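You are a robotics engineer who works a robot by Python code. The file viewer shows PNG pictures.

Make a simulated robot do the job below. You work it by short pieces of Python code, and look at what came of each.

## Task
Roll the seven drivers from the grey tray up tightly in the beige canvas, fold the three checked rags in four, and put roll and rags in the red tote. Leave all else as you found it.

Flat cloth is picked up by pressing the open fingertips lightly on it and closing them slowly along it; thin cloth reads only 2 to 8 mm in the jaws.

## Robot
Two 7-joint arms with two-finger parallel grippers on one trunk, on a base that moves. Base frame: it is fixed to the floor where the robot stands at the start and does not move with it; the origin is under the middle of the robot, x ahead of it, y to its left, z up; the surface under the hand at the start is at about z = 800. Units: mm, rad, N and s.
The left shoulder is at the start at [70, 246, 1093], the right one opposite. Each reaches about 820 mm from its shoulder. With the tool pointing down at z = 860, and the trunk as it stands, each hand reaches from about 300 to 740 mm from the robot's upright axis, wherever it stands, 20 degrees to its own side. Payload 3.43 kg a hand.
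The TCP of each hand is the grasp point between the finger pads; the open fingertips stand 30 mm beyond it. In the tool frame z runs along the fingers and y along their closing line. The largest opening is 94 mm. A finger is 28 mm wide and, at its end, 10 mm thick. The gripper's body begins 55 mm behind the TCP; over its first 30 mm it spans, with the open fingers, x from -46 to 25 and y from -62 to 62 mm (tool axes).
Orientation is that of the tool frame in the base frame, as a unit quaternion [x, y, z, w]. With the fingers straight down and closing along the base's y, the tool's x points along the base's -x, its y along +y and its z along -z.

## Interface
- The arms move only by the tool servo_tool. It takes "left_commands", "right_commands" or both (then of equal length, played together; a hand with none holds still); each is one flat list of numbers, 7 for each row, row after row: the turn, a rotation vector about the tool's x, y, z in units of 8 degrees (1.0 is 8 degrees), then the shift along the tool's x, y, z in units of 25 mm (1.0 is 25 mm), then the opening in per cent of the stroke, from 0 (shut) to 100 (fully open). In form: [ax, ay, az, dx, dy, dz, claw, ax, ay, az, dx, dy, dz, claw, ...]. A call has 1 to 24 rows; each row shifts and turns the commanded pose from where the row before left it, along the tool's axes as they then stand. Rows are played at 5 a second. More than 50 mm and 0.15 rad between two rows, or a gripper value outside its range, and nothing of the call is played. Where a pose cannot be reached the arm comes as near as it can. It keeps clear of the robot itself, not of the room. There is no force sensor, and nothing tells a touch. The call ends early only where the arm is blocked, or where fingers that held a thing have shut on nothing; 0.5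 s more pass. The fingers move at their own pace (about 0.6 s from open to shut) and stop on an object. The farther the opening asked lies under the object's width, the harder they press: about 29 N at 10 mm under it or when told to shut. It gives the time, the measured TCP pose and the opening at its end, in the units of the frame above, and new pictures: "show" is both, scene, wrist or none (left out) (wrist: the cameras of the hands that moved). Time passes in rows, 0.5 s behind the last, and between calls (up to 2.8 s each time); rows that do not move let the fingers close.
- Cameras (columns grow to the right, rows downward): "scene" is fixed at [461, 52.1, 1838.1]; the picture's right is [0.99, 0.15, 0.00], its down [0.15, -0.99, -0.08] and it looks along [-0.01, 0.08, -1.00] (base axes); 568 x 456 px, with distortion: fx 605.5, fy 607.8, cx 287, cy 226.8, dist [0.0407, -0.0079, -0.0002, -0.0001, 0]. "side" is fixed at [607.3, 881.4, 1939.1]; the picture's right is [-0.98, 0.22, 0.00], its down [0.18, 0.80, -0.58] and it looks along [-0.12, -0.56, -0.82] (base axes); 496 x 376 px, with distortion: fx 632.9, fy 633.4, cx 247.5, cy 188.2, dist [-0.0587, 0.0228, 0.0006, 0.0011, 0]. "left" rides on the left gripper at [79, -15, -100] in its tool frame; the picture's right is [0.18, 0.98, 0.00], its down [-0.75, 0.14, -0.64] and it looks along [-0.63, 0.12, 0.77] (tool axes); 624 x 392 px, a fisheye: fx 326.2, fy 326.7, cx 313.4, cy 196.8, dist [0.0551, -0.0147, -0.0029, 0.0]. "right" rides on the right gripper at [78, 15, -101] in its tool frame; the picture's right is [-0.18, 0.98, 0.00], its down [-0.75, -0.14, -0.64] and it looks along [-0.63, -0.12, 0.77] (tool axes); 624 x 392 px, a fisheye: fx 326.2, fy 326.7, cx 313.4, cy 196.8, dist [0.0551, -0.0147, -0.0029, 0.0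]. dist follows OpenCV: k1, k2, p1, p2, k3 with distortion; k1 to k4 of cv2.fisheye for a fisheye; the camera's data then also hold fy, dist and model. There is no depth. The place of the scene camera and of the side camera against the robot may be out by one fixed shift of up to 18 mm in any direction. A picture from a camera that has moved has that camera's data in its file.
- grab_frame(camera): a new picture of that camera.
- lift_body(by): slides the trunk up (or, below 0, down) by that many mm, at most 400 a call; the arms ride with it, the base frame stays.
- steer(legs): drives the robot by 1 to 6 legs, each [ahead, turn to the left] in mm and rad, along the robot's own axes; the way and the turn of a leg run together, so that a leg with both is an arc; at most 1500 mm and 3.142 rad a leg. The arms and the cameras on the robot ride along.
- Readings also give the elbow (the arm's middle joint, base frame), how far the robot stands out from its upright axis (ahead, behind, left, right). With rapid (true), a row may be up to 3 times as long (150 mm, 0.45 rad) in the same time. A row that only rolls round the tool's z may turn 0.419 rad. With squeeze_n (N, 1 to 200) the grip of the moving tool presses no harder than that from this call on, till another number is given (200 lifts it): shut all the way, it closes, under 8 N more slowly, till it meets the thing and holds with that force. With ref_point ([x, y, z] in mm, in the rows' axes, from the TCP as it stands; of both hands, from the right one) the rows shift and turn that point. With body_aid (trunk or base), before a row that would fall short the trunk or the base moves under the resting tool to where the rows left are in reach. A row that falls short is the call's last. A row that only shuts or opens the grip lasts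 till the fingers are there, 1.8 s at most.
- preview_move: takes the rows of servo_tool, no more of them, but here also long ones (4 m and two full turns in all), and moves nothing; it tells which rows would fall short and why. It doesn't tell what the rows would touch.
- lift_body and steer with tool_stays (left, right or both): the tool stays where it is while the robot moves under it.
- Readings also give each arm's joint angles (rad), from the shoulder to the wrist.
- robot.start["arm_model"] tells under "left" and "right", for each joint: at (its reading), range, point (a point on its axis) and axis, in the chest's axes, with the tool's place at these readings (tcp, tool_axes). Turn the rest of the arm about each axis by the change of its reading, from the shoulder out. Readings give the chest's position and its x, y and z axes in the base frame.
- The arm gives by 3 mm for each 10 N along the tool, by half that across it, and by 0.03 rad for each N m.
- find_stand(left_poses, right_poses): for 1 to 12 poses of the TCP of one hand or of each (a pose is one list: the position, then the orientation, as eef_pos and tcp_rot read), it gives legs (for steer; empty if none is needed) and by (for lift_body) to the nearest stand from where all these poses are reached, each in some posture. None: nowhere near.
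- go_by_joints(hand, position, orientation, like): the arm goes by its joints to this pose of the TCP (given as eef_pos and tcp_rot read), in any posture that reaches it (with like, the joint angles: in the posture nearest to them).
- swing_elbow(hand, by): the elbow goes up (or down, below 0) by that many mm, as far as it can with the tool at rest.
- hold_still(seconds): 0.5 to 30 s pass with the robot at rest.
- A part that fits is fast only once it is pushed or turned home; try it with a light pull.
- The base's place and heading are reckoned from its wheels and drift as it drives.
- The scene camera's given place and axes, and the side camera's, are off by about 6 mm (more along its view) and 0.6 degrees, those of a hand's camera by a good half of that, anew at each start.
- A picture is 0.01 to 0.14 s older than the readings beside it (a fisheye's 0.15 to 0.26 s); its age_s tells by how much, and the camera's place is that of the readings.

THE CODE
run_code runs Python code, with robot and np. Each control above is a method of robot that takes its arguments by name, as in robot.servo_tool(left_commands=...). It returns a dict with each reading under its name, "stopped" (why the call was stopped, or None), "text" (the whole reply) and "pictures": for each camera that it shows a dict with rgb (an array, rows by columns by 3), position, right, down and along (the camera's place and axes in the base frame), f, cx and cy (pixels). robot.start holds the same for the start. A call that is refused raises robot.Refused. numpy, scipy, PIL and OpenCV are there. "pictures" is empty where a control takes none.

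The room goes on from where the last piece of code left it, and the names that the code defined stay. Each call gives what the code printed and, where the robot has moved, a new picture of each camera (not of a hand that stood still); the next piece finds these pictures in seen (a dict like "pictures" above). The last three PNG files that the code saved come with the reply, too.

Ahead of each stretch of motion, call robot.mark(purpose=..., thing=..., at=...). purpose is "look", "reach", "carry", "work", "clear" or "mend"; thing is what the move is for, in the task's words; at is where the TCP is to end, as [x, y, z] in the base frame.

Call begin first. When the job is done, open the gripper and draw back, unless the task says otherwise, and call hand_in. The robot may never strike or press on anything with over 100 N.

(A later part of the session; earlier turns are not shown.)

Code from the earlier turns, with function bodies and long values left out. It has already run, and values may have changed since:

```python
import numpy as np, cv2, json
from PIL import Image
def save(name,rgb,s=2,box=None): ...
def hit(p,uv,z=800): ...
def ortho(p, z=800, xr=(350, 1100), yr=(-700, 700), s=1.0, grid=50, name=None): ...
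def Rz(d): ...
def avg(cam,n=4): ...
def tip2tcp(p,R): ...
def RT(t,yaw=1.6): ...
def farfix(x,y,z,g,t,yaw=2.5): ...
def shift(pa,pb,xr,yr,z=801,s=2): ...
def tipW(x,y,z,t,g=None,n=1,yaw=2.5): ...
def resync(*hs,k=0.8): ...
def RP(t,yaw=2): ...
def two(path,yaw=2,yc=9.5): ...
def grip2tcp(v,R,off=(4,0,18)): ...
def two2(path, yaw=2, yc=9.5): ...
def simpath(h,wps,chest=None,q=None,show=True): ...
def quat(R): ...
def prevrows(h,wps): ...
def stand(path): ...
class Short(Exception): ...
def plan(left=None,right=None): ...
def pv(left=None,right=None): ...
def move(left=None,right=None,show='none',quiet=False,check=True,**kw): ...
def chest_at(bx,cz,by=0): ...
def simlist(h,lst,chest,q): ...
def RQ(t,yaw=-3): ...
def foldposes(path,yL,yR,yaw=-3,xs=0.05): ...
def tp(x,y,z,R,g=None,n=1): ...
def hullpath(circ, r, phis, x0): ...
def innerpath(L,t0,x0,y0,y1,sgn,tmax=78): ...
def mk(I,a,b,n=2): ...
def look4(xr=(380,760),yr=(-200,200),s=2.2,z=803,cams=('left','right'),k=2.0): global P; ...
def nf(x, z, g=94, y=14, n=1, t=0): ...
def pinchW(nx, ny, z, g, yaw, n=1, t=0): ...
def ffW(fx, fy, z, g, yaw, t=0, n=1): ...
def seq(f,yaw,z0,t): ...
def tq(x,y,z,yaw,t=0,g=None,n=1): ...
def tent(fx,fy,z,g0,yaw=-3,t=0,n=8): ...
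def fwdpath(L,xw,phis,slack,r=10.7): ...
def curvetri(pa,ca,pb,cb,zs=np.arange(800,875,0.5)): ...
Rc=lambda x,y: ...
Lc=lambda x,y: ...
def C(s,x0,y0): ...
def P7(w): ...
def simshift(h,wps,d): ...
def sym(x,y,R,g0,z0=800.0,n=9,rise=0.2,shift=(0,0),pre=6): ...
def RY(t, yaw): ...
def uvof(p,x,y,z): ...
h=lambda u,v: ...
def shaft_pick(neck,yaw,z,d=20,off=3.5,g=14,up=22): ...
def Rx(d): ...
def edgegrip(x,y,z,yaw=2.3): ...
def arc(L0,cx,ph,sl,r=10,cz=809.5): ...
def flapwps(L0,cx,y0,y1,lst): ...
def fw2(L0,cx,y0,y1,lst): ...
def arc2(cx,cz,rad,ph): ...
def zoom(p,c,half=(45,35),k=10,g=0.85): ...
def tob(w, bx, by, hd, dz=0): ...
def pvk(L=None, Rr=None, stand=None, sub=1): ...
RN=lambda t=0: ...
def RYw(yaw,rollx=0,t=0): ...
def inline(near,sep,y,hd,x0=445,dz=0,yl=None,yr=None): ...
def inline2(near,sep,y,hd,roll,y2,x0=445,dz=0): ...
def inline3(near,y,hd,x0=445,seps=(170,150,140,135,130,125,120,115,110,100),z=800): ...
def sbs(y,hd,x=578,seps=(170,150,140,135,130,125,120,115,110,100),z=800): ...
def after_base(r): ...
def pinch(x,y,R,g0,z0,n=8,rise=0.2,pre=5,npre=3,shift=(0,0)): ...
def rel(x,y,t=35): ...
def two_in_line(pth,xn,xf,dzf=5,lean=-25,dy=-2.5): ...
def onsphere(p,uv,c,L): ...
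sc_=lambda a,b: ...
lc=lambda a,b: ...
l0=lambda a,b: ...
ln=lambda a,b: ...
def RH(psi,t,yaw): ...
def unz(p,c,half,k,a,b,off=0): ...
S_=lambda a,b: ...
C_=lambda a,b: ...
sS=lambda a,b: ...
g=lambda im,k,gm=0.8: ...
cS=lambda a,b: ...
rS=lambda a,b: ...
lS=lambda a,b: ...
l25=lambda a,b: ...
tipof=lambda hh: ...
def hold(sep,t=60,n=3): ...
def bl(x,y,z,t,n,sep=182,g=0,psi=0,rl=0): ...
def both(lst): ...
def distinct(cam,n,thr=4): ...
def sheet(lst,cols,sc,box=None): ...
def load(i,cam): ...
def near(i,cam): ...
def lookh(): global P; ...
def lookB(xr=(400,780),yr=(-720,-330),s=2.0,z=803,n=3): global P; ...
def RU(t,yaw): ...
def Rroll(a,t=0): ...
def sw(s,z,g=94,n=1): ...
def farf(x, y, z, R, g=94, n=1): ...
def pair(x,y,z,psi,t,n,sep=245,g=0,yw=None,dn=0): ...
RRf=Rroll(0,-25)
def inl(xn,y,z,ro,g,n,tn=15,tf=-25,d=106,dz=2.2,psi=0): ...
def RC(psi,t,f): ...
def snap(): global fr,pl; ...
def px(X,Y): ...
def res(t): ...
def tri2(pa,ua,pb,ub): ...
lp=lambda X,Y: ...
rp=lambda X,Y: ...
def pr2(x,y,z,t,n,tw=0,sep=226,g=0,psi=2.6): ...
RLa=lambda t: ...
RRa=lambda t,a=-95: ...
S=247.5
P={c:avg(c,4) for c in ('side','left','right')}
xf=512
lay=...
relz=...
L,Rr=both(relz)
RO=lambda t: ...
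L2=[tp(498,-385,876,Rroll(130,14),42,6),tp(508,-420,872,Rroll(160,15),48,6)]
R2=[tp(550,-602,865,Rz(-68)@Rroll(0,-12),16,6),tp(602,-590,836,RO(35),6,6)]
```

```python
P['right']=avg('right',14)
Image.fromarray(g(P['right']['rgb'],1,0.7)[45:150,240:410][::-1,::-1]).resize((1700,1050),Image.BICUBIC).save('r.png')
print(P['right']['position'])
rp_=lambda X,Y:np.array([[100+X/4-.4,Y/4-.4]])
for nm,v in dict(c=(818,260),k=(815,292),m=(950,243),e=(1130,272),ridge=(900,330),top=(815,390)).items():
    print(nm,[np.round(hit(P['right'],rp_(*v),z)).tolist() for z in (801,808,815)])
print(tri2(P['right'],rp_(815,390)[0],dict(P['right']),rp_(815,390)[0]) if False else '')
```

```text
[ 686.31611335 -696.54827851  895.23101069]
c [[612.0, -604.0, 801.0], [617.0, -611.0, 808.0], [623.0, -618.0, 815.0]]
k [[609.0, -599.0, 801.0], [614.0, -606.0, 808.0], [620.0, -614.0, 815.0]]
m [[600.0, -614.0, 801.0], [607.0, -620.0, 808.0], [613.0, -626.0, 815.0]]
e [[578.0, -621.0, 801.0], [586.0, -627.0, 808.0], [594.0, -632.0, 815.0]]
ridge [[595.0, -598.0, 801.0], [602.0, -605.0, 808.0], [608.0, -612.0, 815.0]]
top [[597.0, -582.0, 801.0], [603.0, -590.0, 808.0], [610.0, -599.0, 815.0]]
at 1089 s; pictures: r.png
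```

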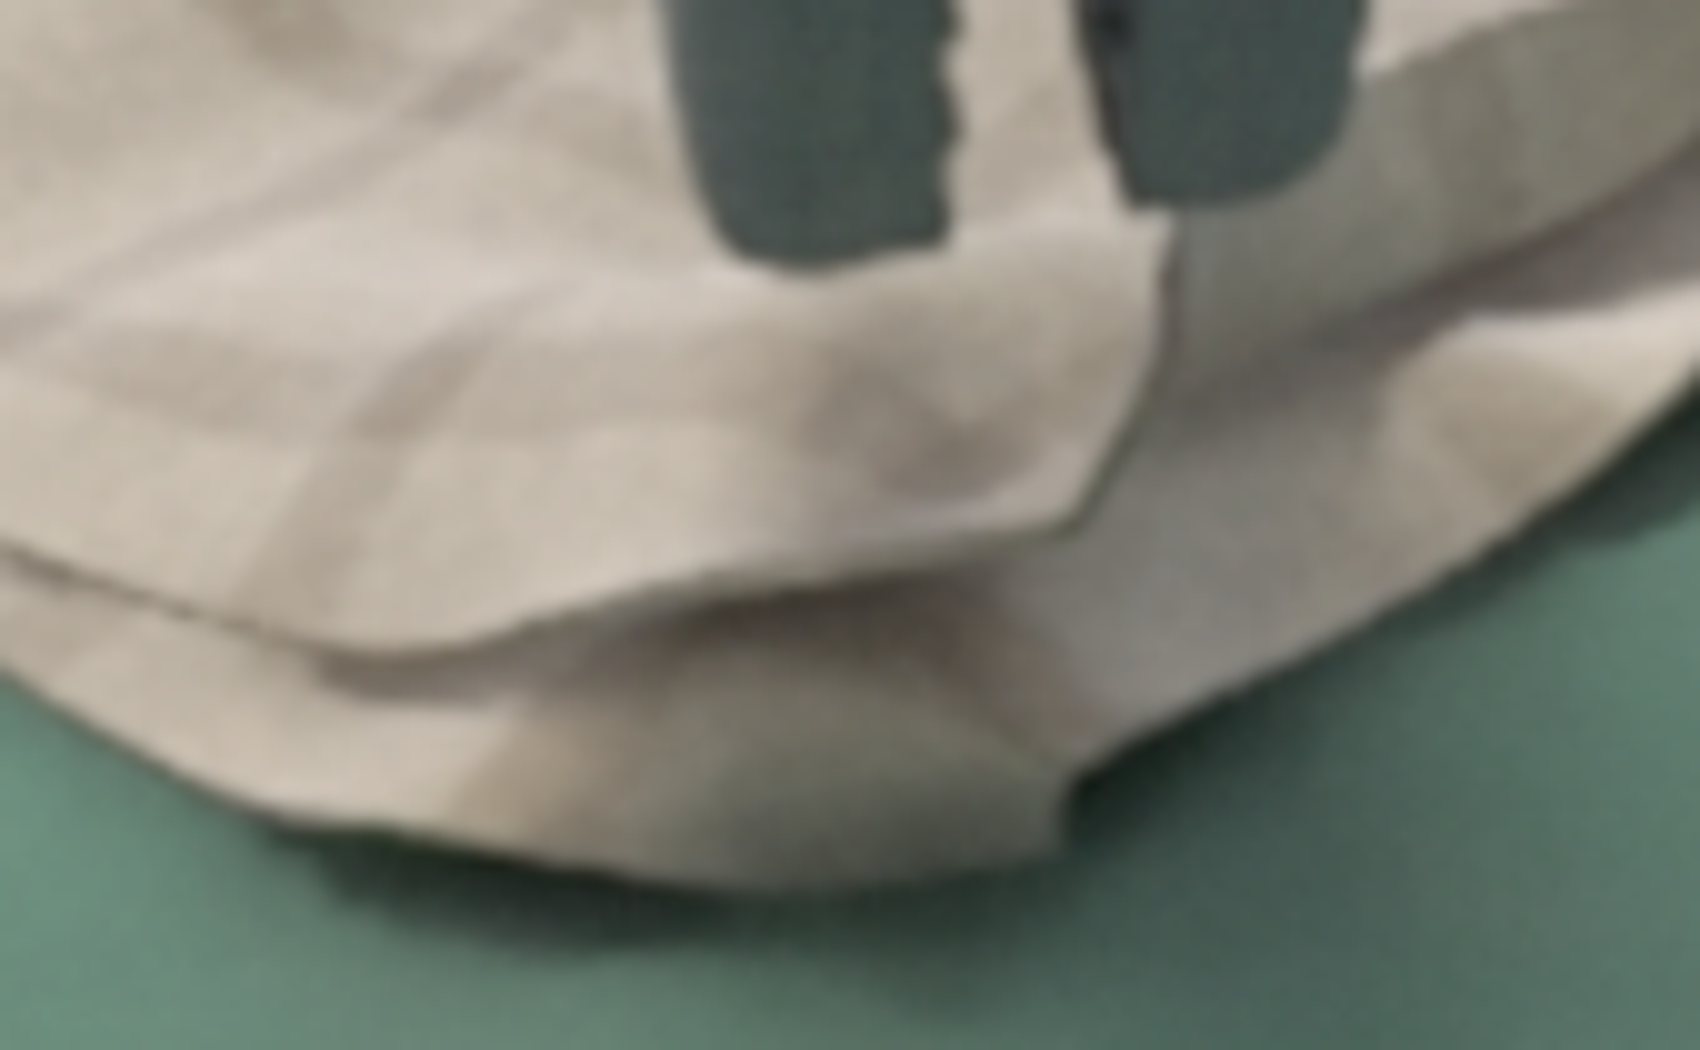

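```python
robot.mark(purpose='mend',thing='cream checked rag',at=[589,-588,836])
Rr=[tp(594,-593,822,RO(27),6,3),tp(589,-588,813,RO(25),6,2),tp(585,-584,809,RO(25),6,2),tp(574,-573,808.3,RO(25),6,4),tp(576,-573,826,RO(25),10,3)]
move(right=Rr)
P['right']=avg('right',8)
Image.fromarray(g(P['right']['rgb'],1,0.7)[20:160,200:450][::-1,::-1]).resize((1750,980),Image.BICUBIC).save('r.png')
Image.fromarray(g(ortho(P['right'],803,(520,680),(-660,-480),5,grid=20),1,0.8)).save('c.png')
```

```text
rows 14 t 1092.9
right pos [ 585.2 -582.5  852.4] err [ 0.2 -0.5 -0.8] angerr 0.007 gap 9.6 q [1.855, 0.909, 0.918, 1.618, 1.766, 1.477, 0.813] elbow [376.0, -796.0, 1159.0]
at 1093 s; pictures: scene, right, side, r.png, c.png
```

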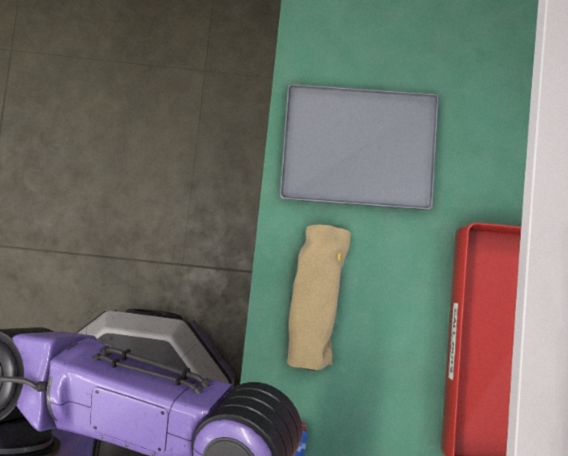

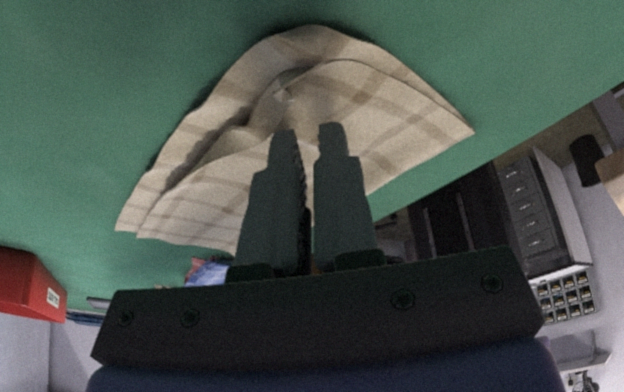

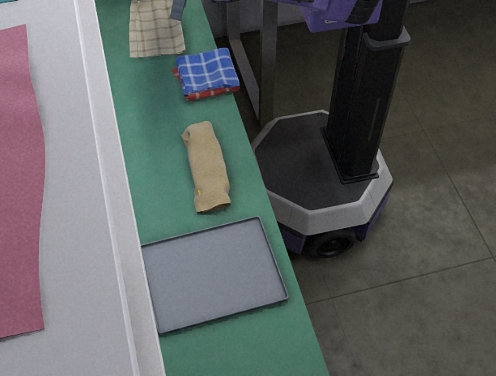

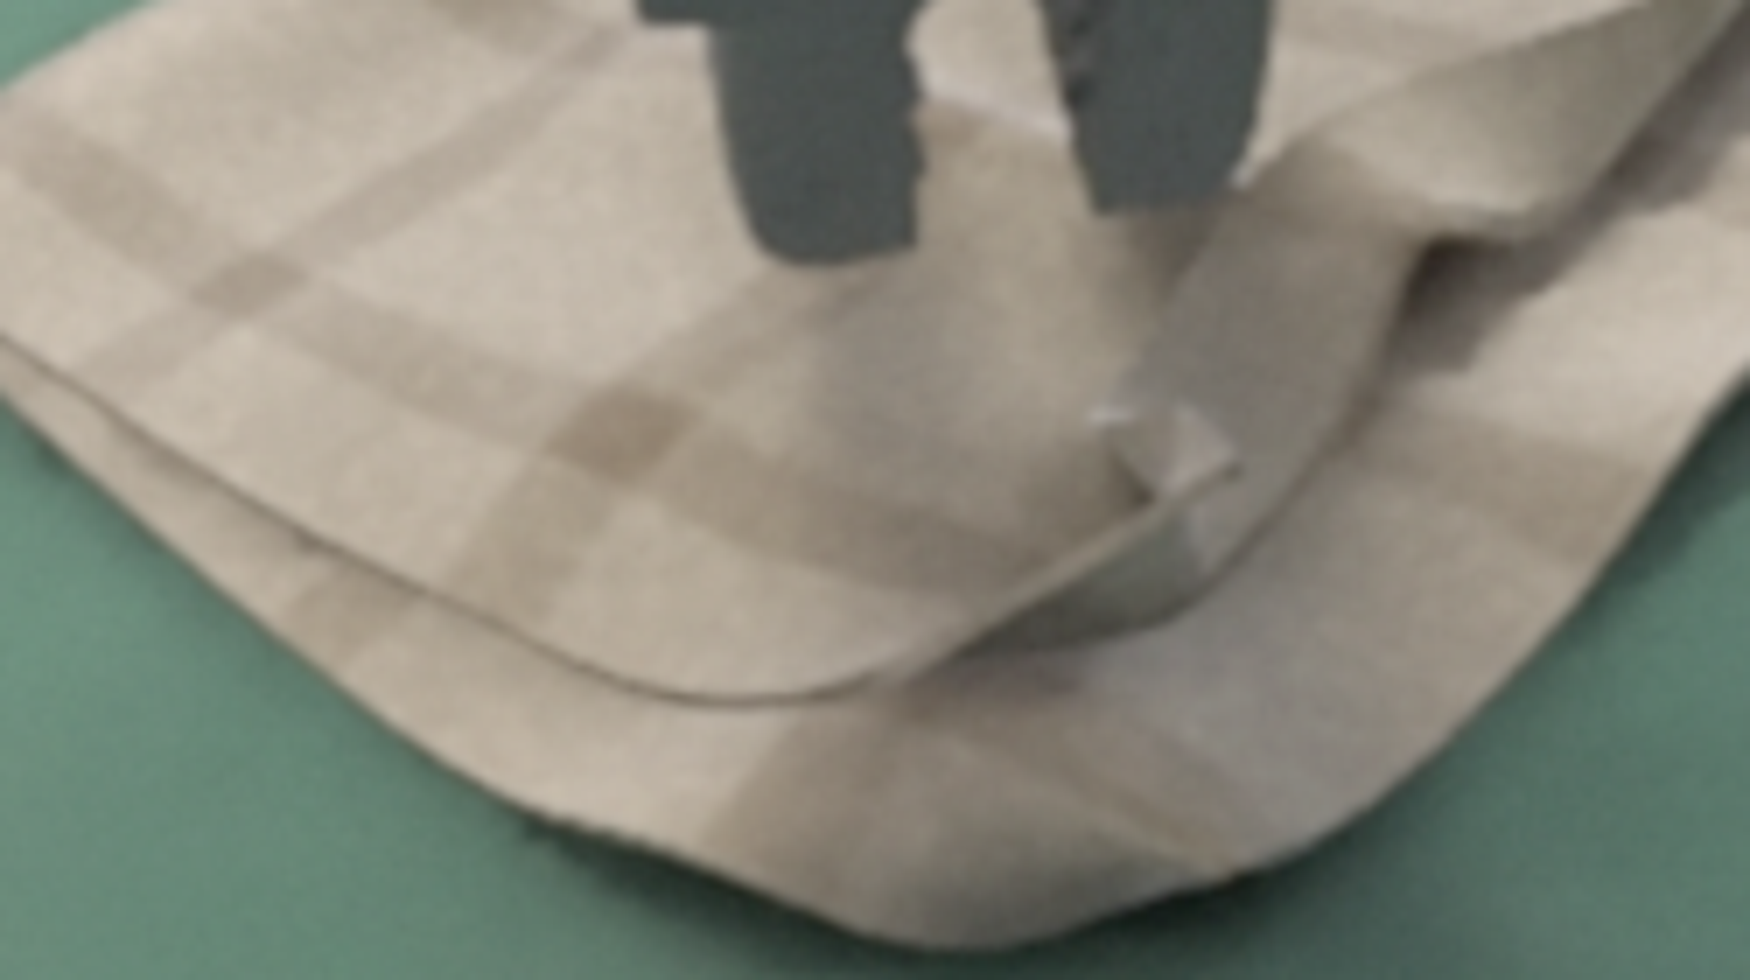

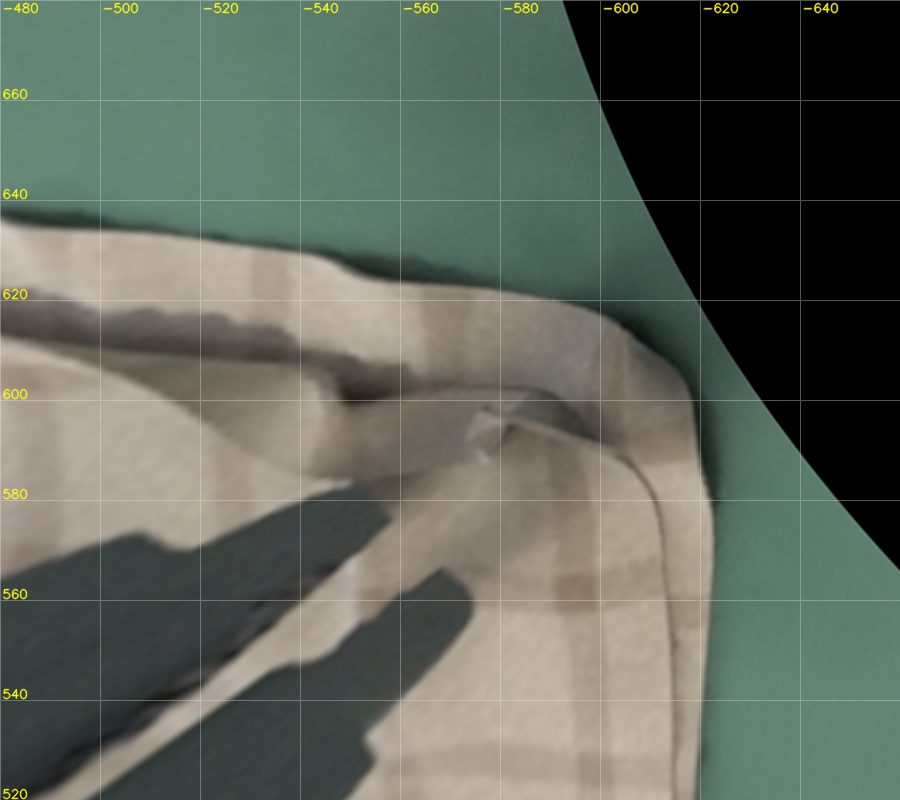

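```python
robot.mark(purpose='mend',thing='cream checked rag',at=[628,-578,836])
Rr=[tp(556,-574,826,Rz(-14)@Rroll(0,-25),22,5),tp(556,-574,810,Rz(-10)@RRf,22,3),tp(566,-575,808.8,Rz(-10)@RRf,22,2),tp(612,-580,808.8,Rz(-10)@RRf,22,8),tp(616,-578,828,Rz(-8)@RRf,26,3)]
move(right=Rr)
P['right']=avg('right',8);P['left']=avg('left',4)
Image.fromarray(g(P['right']['rgb'],1,0.7)[40:230,120:480][::-1,::-1]).resize((1800,950),Image.BICUBIC).save('r.png')
Image.fromarray(np.hstack([ortho(P['left'],804,(480,680),(-660,-330),2.7,grid=20),g(ortho(P['right'],804,(480,680),(-660,-330),2.7,grid=20),1,0.8)])).save('c.png')
```

```text
rows 21 t 1097.8
right pos [ 628.6 -579.8  855. ] err [ 0.  -0.  -0.2] angerr 0.007 gap 25.6 q [1.82, 0.593, 0.869, 1.283, 1.691, 1.758, 0.056] elbow [431.0, -724.0, 1165.0]
at 1098 s; pictures: scene, right, side, r.png, c.png
```

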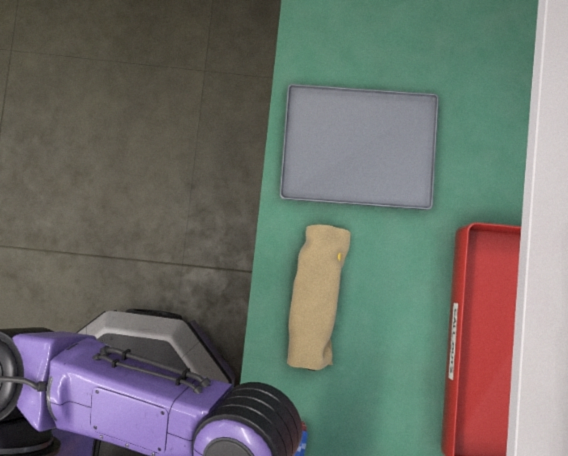

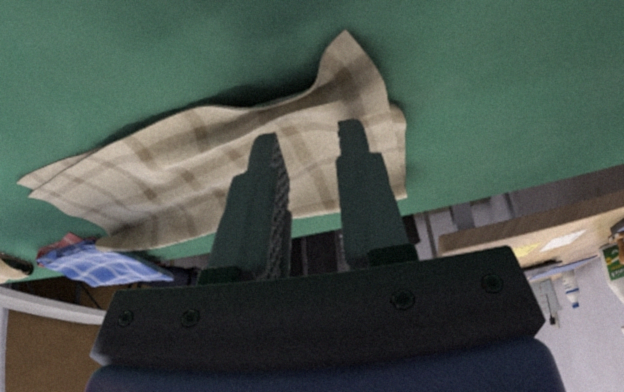

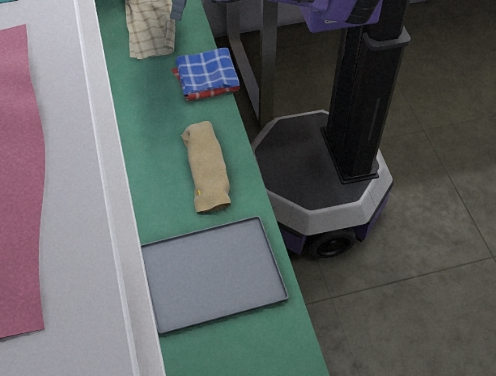

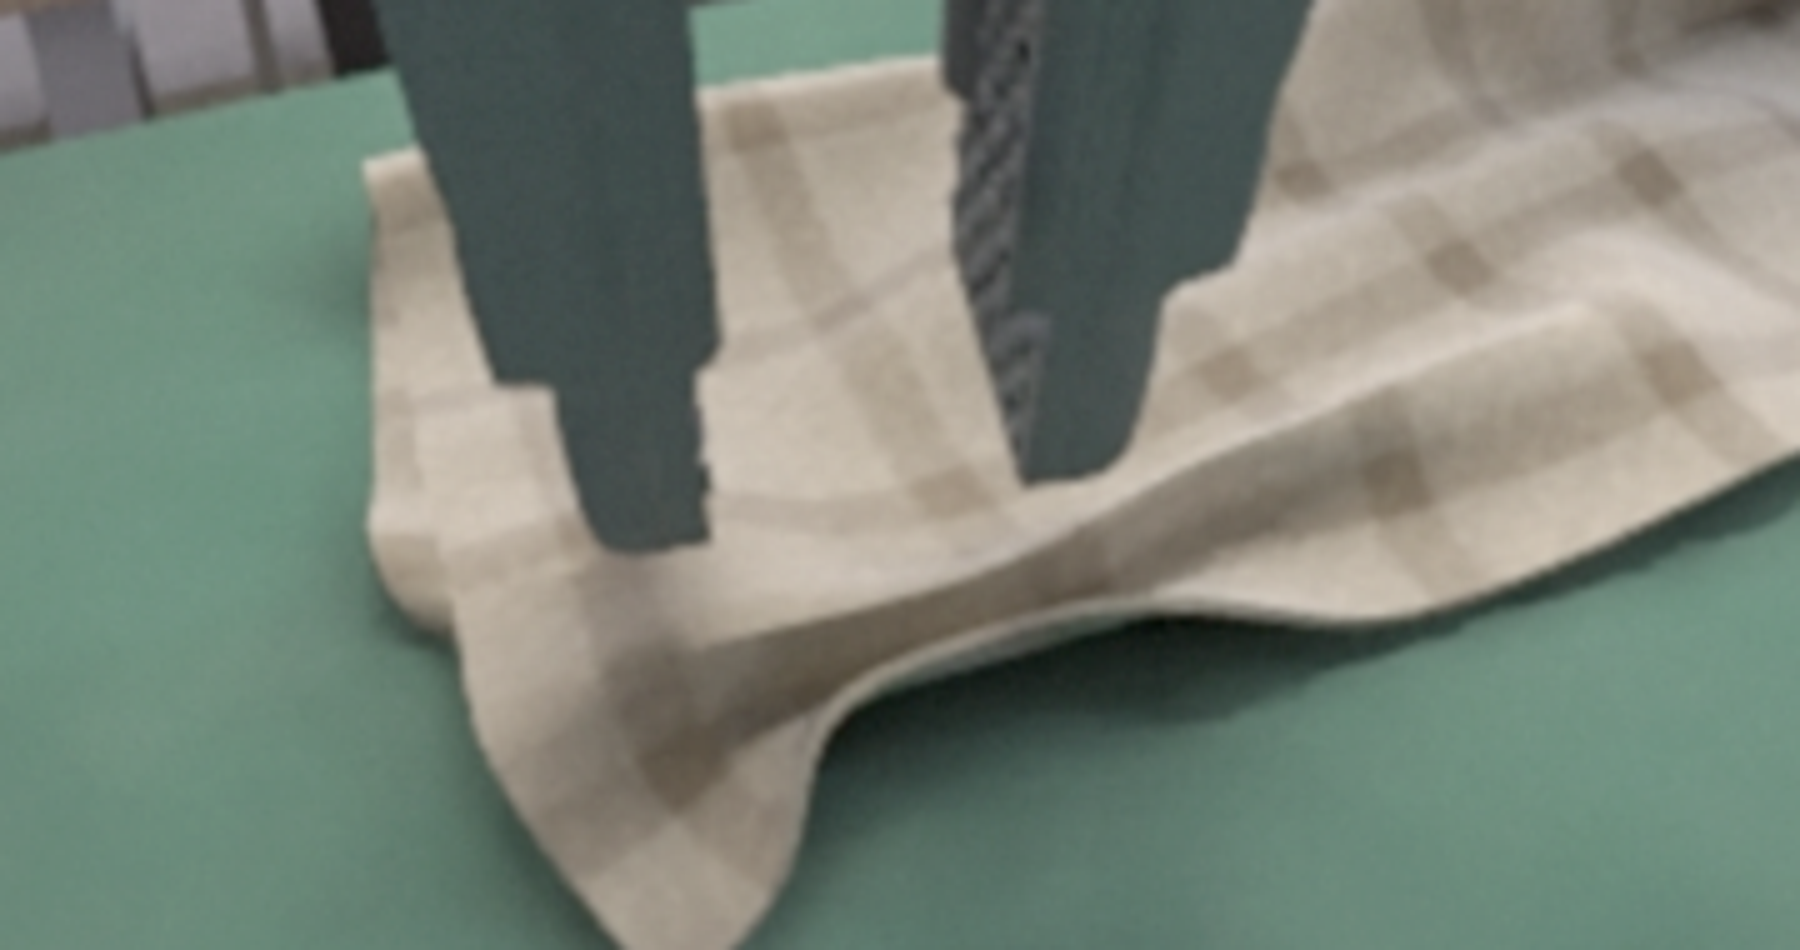

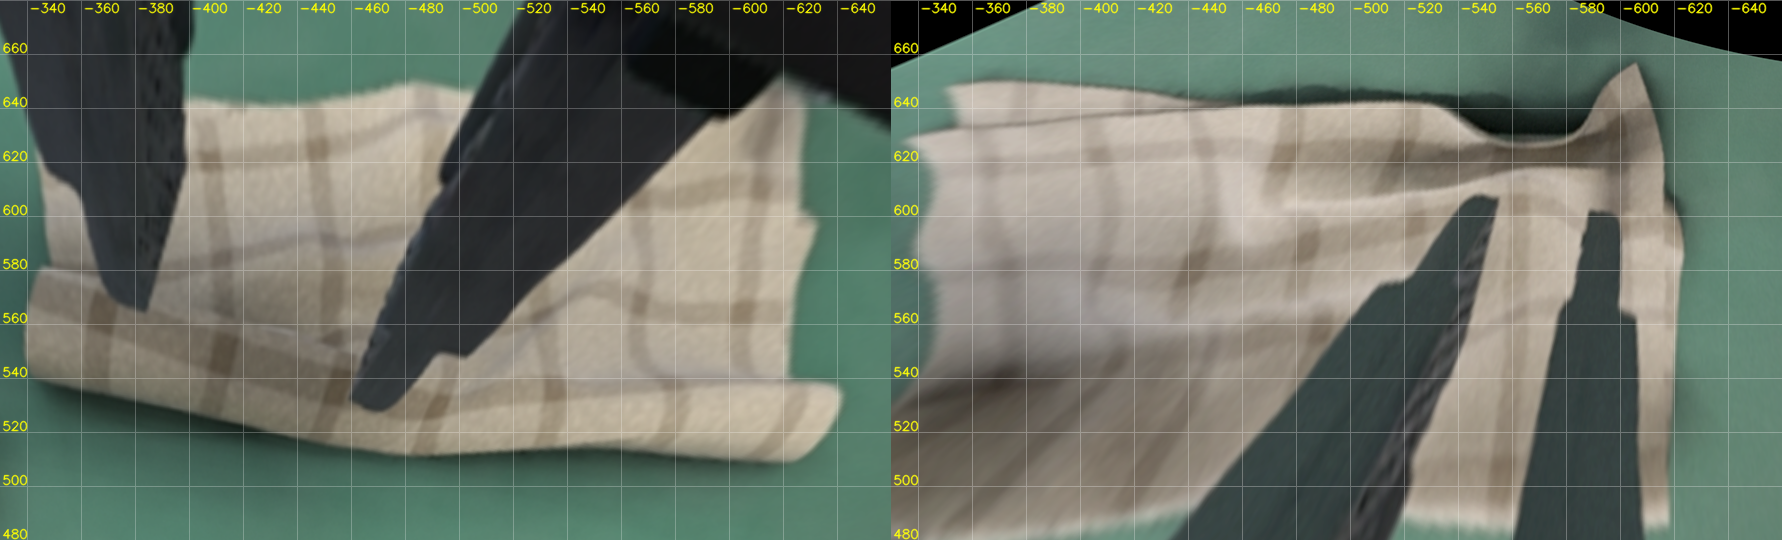

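```python
P['side']=avg('side',6)
save('l.png',P['left']['rgb'],4,(30,20,480,240))
save('s.png',P['side']['rgb'],12,(110,0,210,70))
save('r.png',g(P['right']['rgb'],1,0.75),4,(0,10,440,290))
```

```text
at 1098 s; pictures: l.png, s.png, r.png
```

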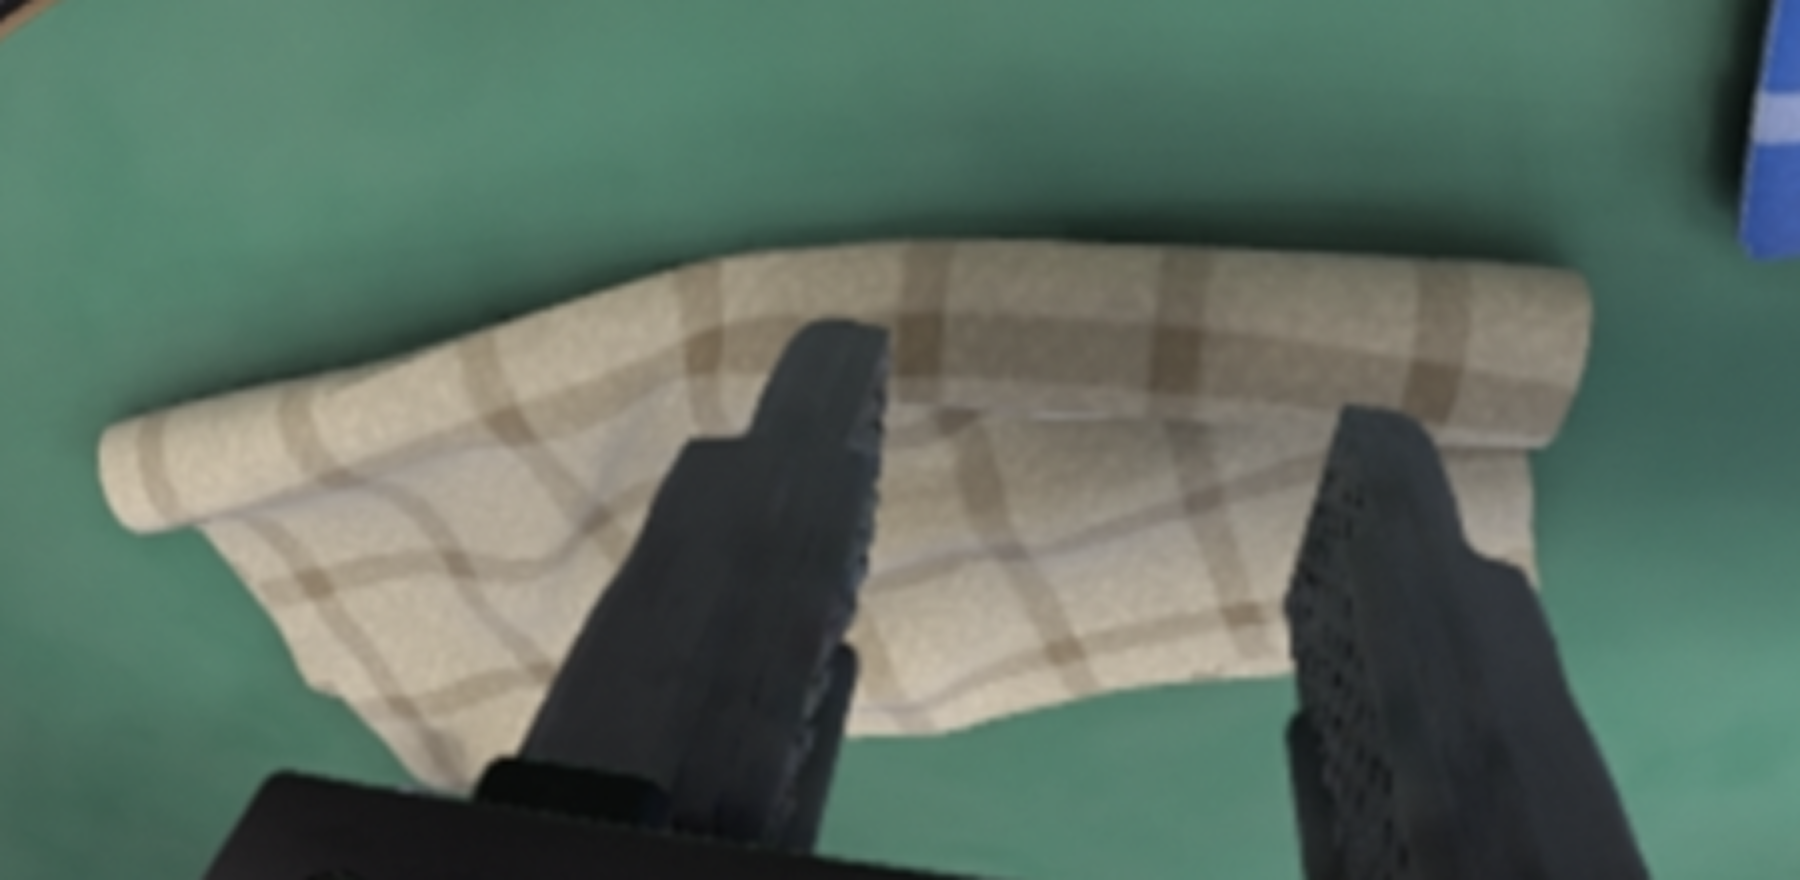

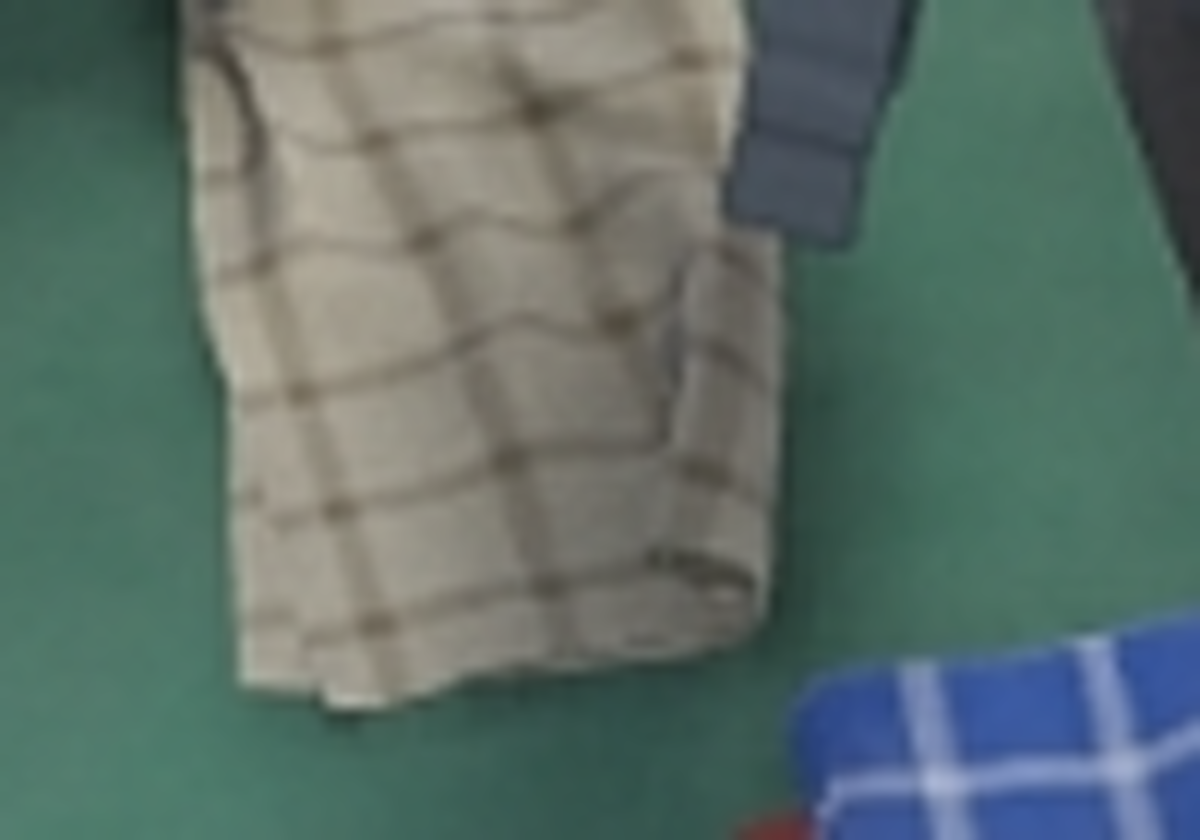

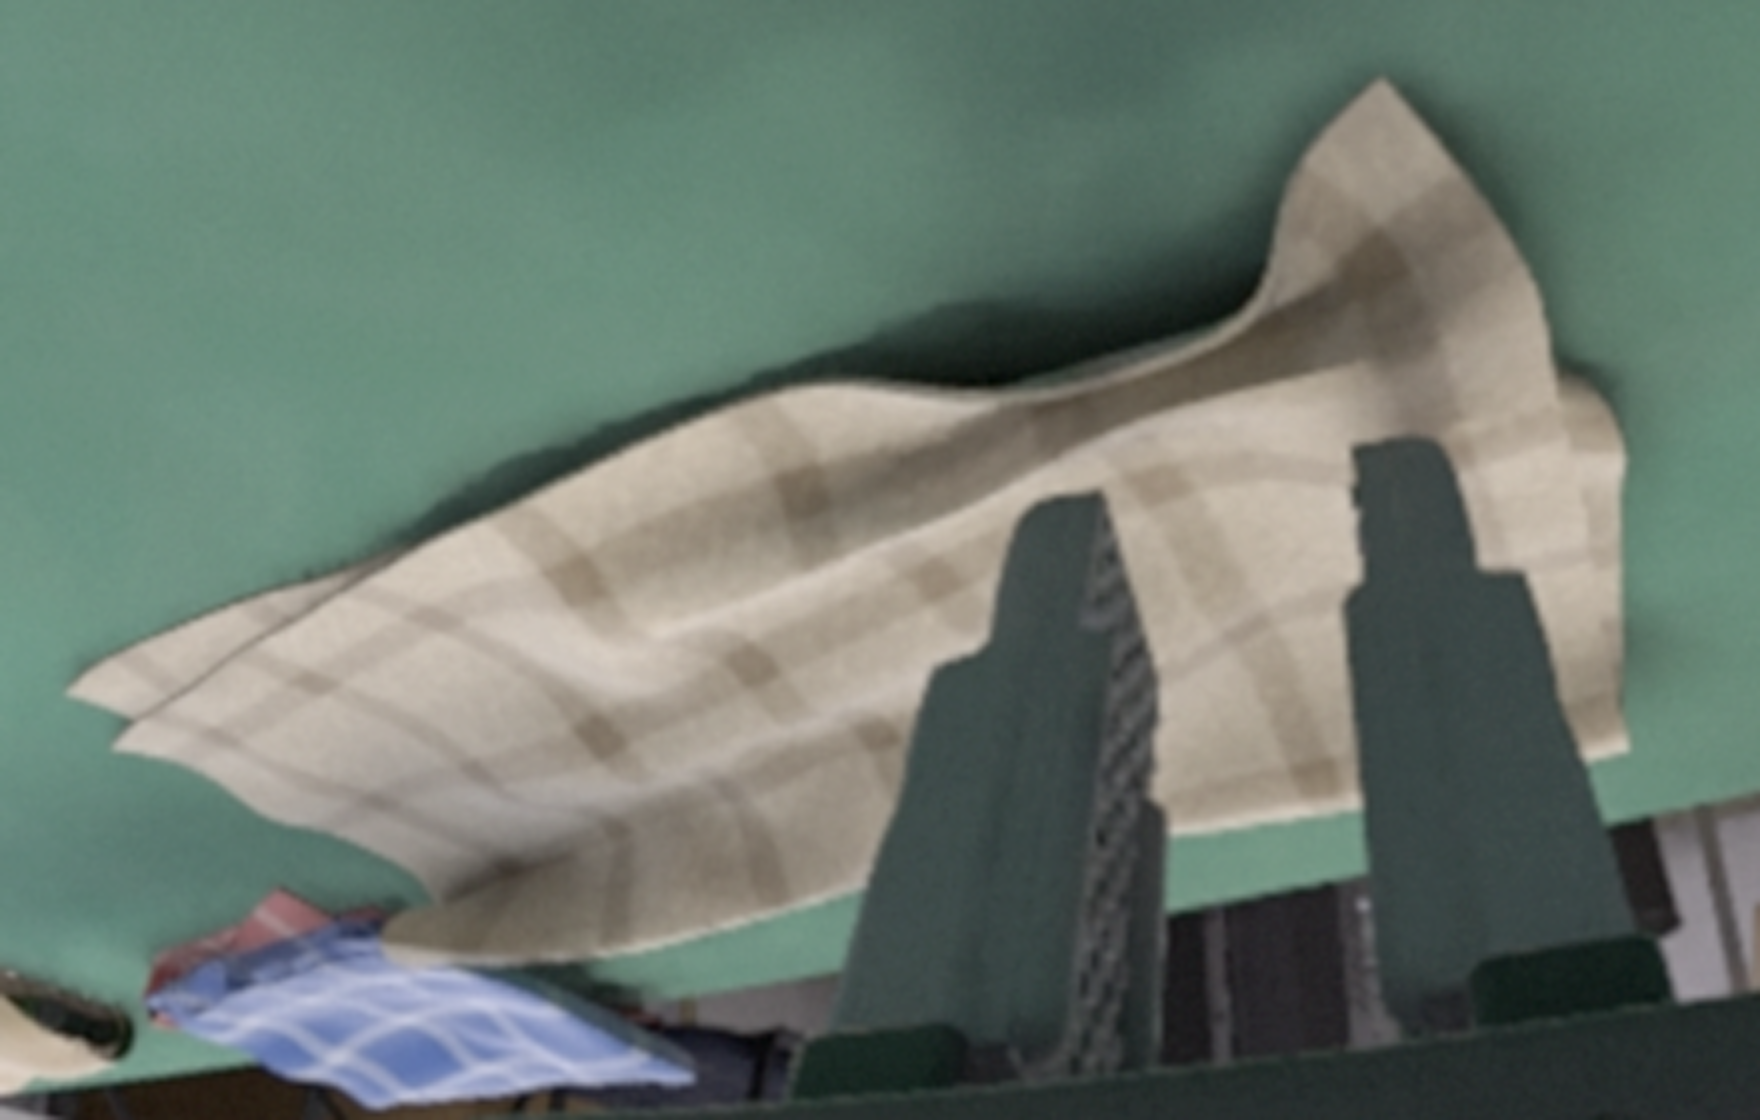

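```python
print('left end top',tri2(P['left'],(416,131),P['right'],(96,246)),tri2(P['left'],(416,131),P['side'],(164,46)))
print('right end top',tri2(P['left'],(60,150),P['right'],(407,197)))
print('left foot',np.round(hit(P['left'],np.array([[425,88.]]),810)),'right foot',np.round(hit(P['left'],np.array([[57,128.]]),808)))
print('mid',[np.round(hit(P['left'],np.array([[205,113.]]),z)) for z in (815,825,835)])
print(P['left']['position'])
```

```text
left end top (array([ 558.3, -352.7,  826.5]), np.float64(0.3)) (array([ 551.1, -353.7,  831.7]), np.float64(3.7))
right end top (array([ 521.2, -617.9,  819.9]), np.float64(2.4))
left foot [ 536. -344.  810.] right foot [ 508. -619.  808.]
mid [array([ 526., -489.,  815.]), array([ 518., -483.,  825.]), array([ 511., -478.,  835.])]
[ 403.7880441  -403.68404183  981.02458375]
at 1098 s; pictures: none, as the robot has not moved
```

```python
robot.mark(purpose='mend',thing='cream checked rag',at=[549,-363,838])
RL1=RT(0,-12);RR1=RU(0,-2)
L=[tp(528,-385,872,Rroll(125,6),52,6),tp(548,-363,848,RL1,52,6),tp(549,-363,809,RL1,52,4)]
Rr=[tp(570,-596,862,Rroll(-48,-12),40,6),tp(518,-604,845,RR1,42,6),tp(518,-604,808,RR1,42,4)]
move(left=L,right=Rr);resync('left','right',k=0.8)
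P['right']=avg('right',4);P['left']=avg('left',4)
Image.fromarray(np.vstack([g(P['right']['rgb'][50:230,60:580],1,0.75),g(P['left']['rgb'][50:230,40:560],1,0.85)])).resize((1560,1080),Image.BICUBIC).save('c.png')
```

```text
rows 16 t 1101.5
left pos [ 548.6 -363.   838.8] err [-0.4  0.  -0.2] angerr 0.004 gap 51.4 q [1.492, 0.244, 1.389, 1.627, -1.166, -1.644, 0.103] elbow [459.0, -46.0, 1097.0]
right pos [ 518.  -604.2  837.4] err [ 0.  -0.2 -0.6] angerr 0.009 gap 42.6 q [2.053, 1.126, 0.733, 2.149, 1.155, 1.325, 2.189] elbow [319.0, -835.0, 1171.0]
at 1102 s; pictures: scene, right, left, side, c.png
```

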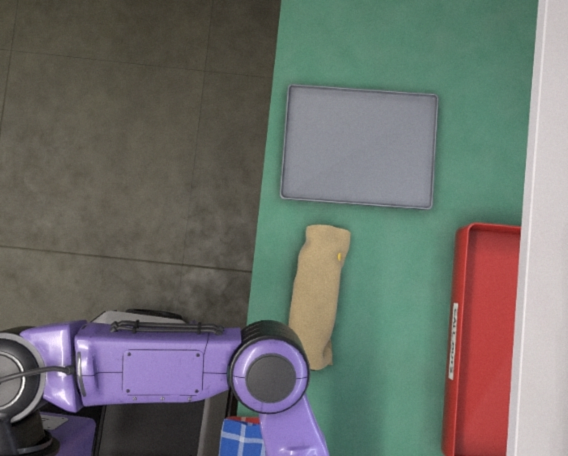

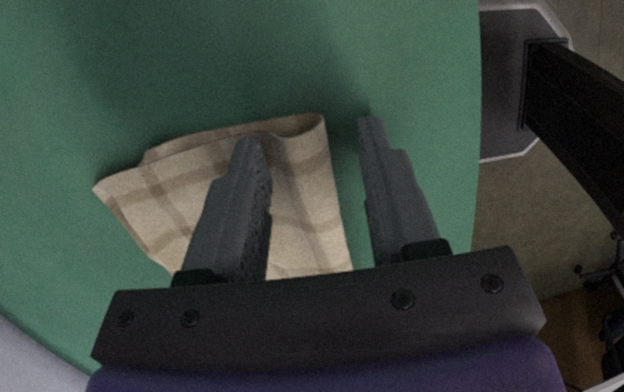

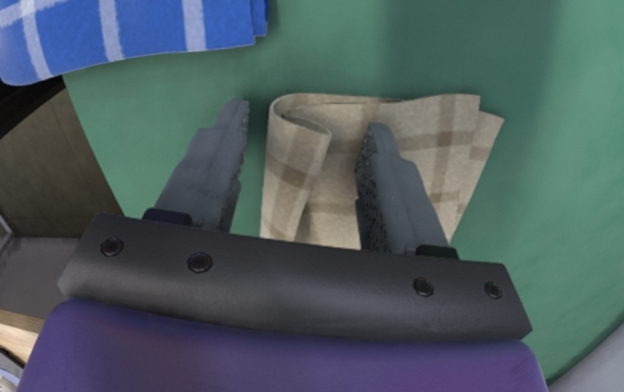

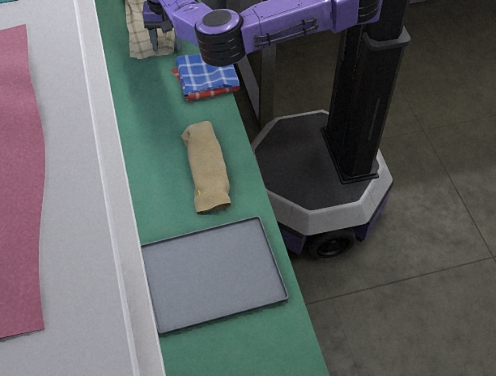

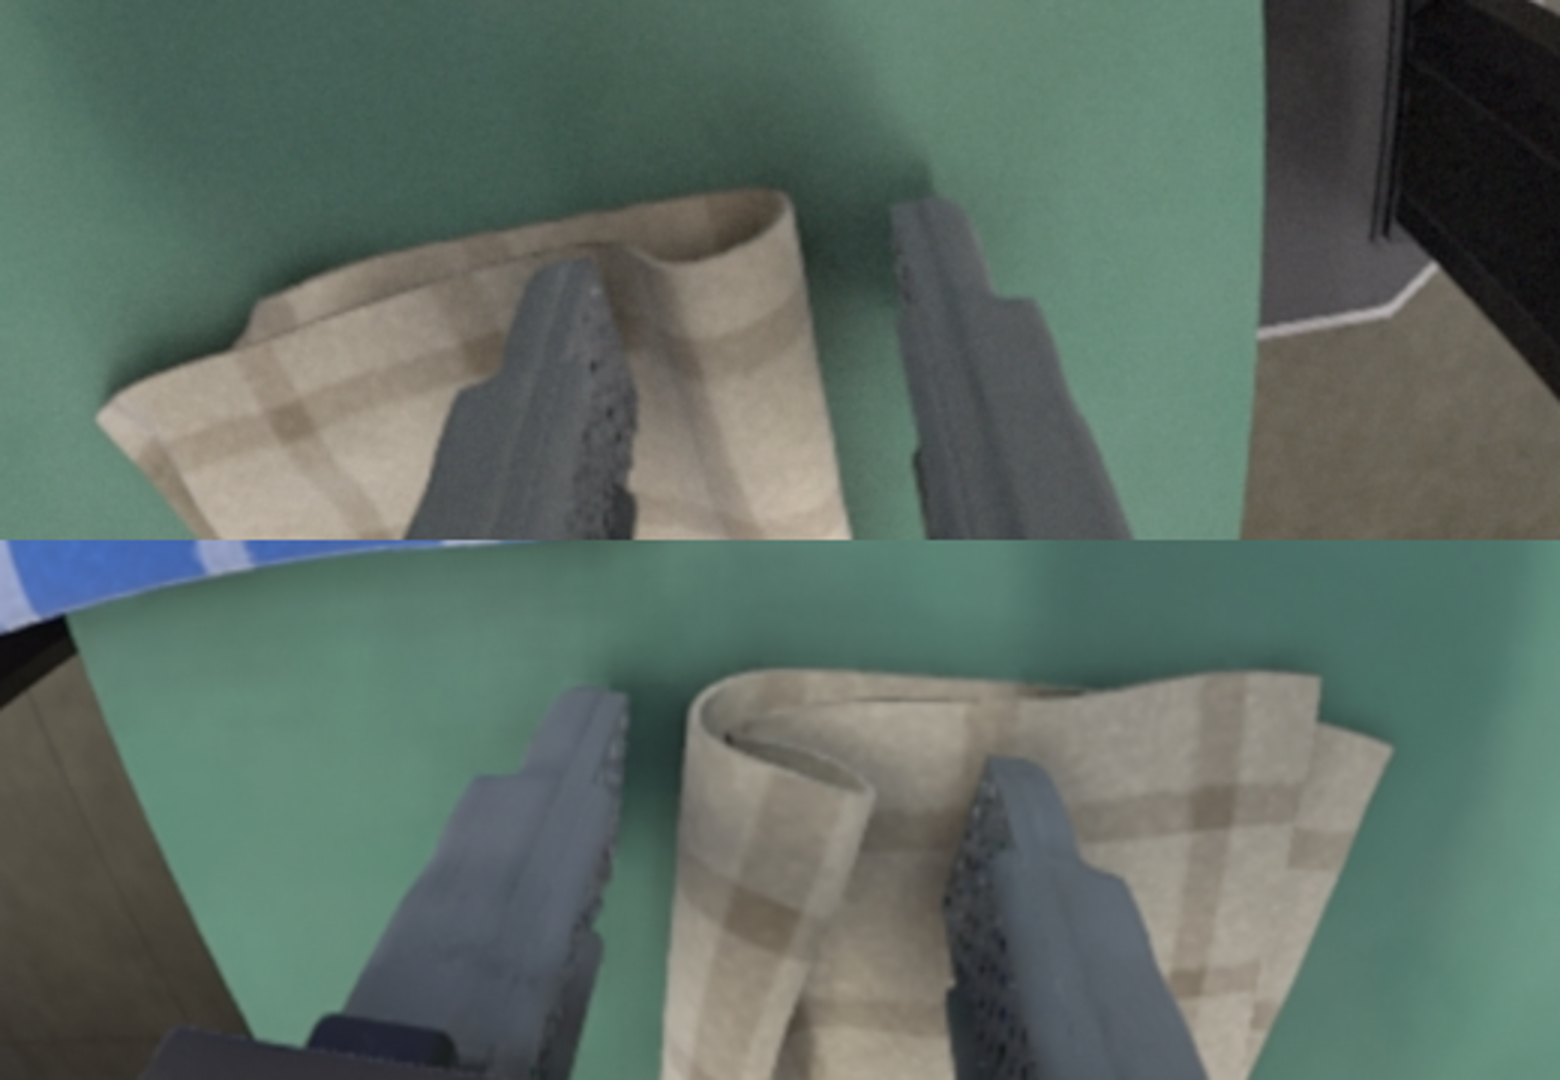

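```python
robot.mark(purpose='mend',thing='cream checked rag',at=[531,-361,849])
L=[tp(549,-361,809,RL1,50,2),tp(544,-361,809,RL1,33,3),tp(537,-361,814.5,RL1,17,3),tp(531,-361,818,RL1,0,4),tp(531,-361,818,RL1,0,2)]
Rr=[tp(518,-603,802,RR1,42,2),tp(516,-603,801.6,RR1,32,3),tp(512,-603,801.8,RR1,17,3),tp(508,-603,802.6,RR1,0,4),tp(508,-603,803.2,RR1,0,2)]
try: move(left=L,right=Rr)
except Short as e: print(e)
P['right']=avg('right',4);P['left']=avg('left',4)
Image.fromarray(np.vstack([g(P['right']['rgb'][50:230,60:580],1,0.75),g(P['left']['rgb'][50:230,40:560],1,0.85)])).resize((1560,1080),Image.BICUBIC).save('c.png')
```

```text
rows 14 t 1104.8
left pos [ 530.5 -360.1  847.9] err [-0.5  0.9 -0.1] angerr 0.005 gap 10.2 q [1.527, 0.269, 1.375, 1.714, -1.154, -1.639, 0.157] elbow [459.0, -39.0, 1106.0]
right pos [ 508.4 -601.9  833.4] err [0.4 1.1 0.2] angerr 0.005 gap 10.2 q [2.051, 1.129, 0.721, 2.176, 1.127, 1.328, 2.225] elbow [318.0, -836.0, 1170.0]
at 1105 s; pictures: scene, right, left, side, c.png
```

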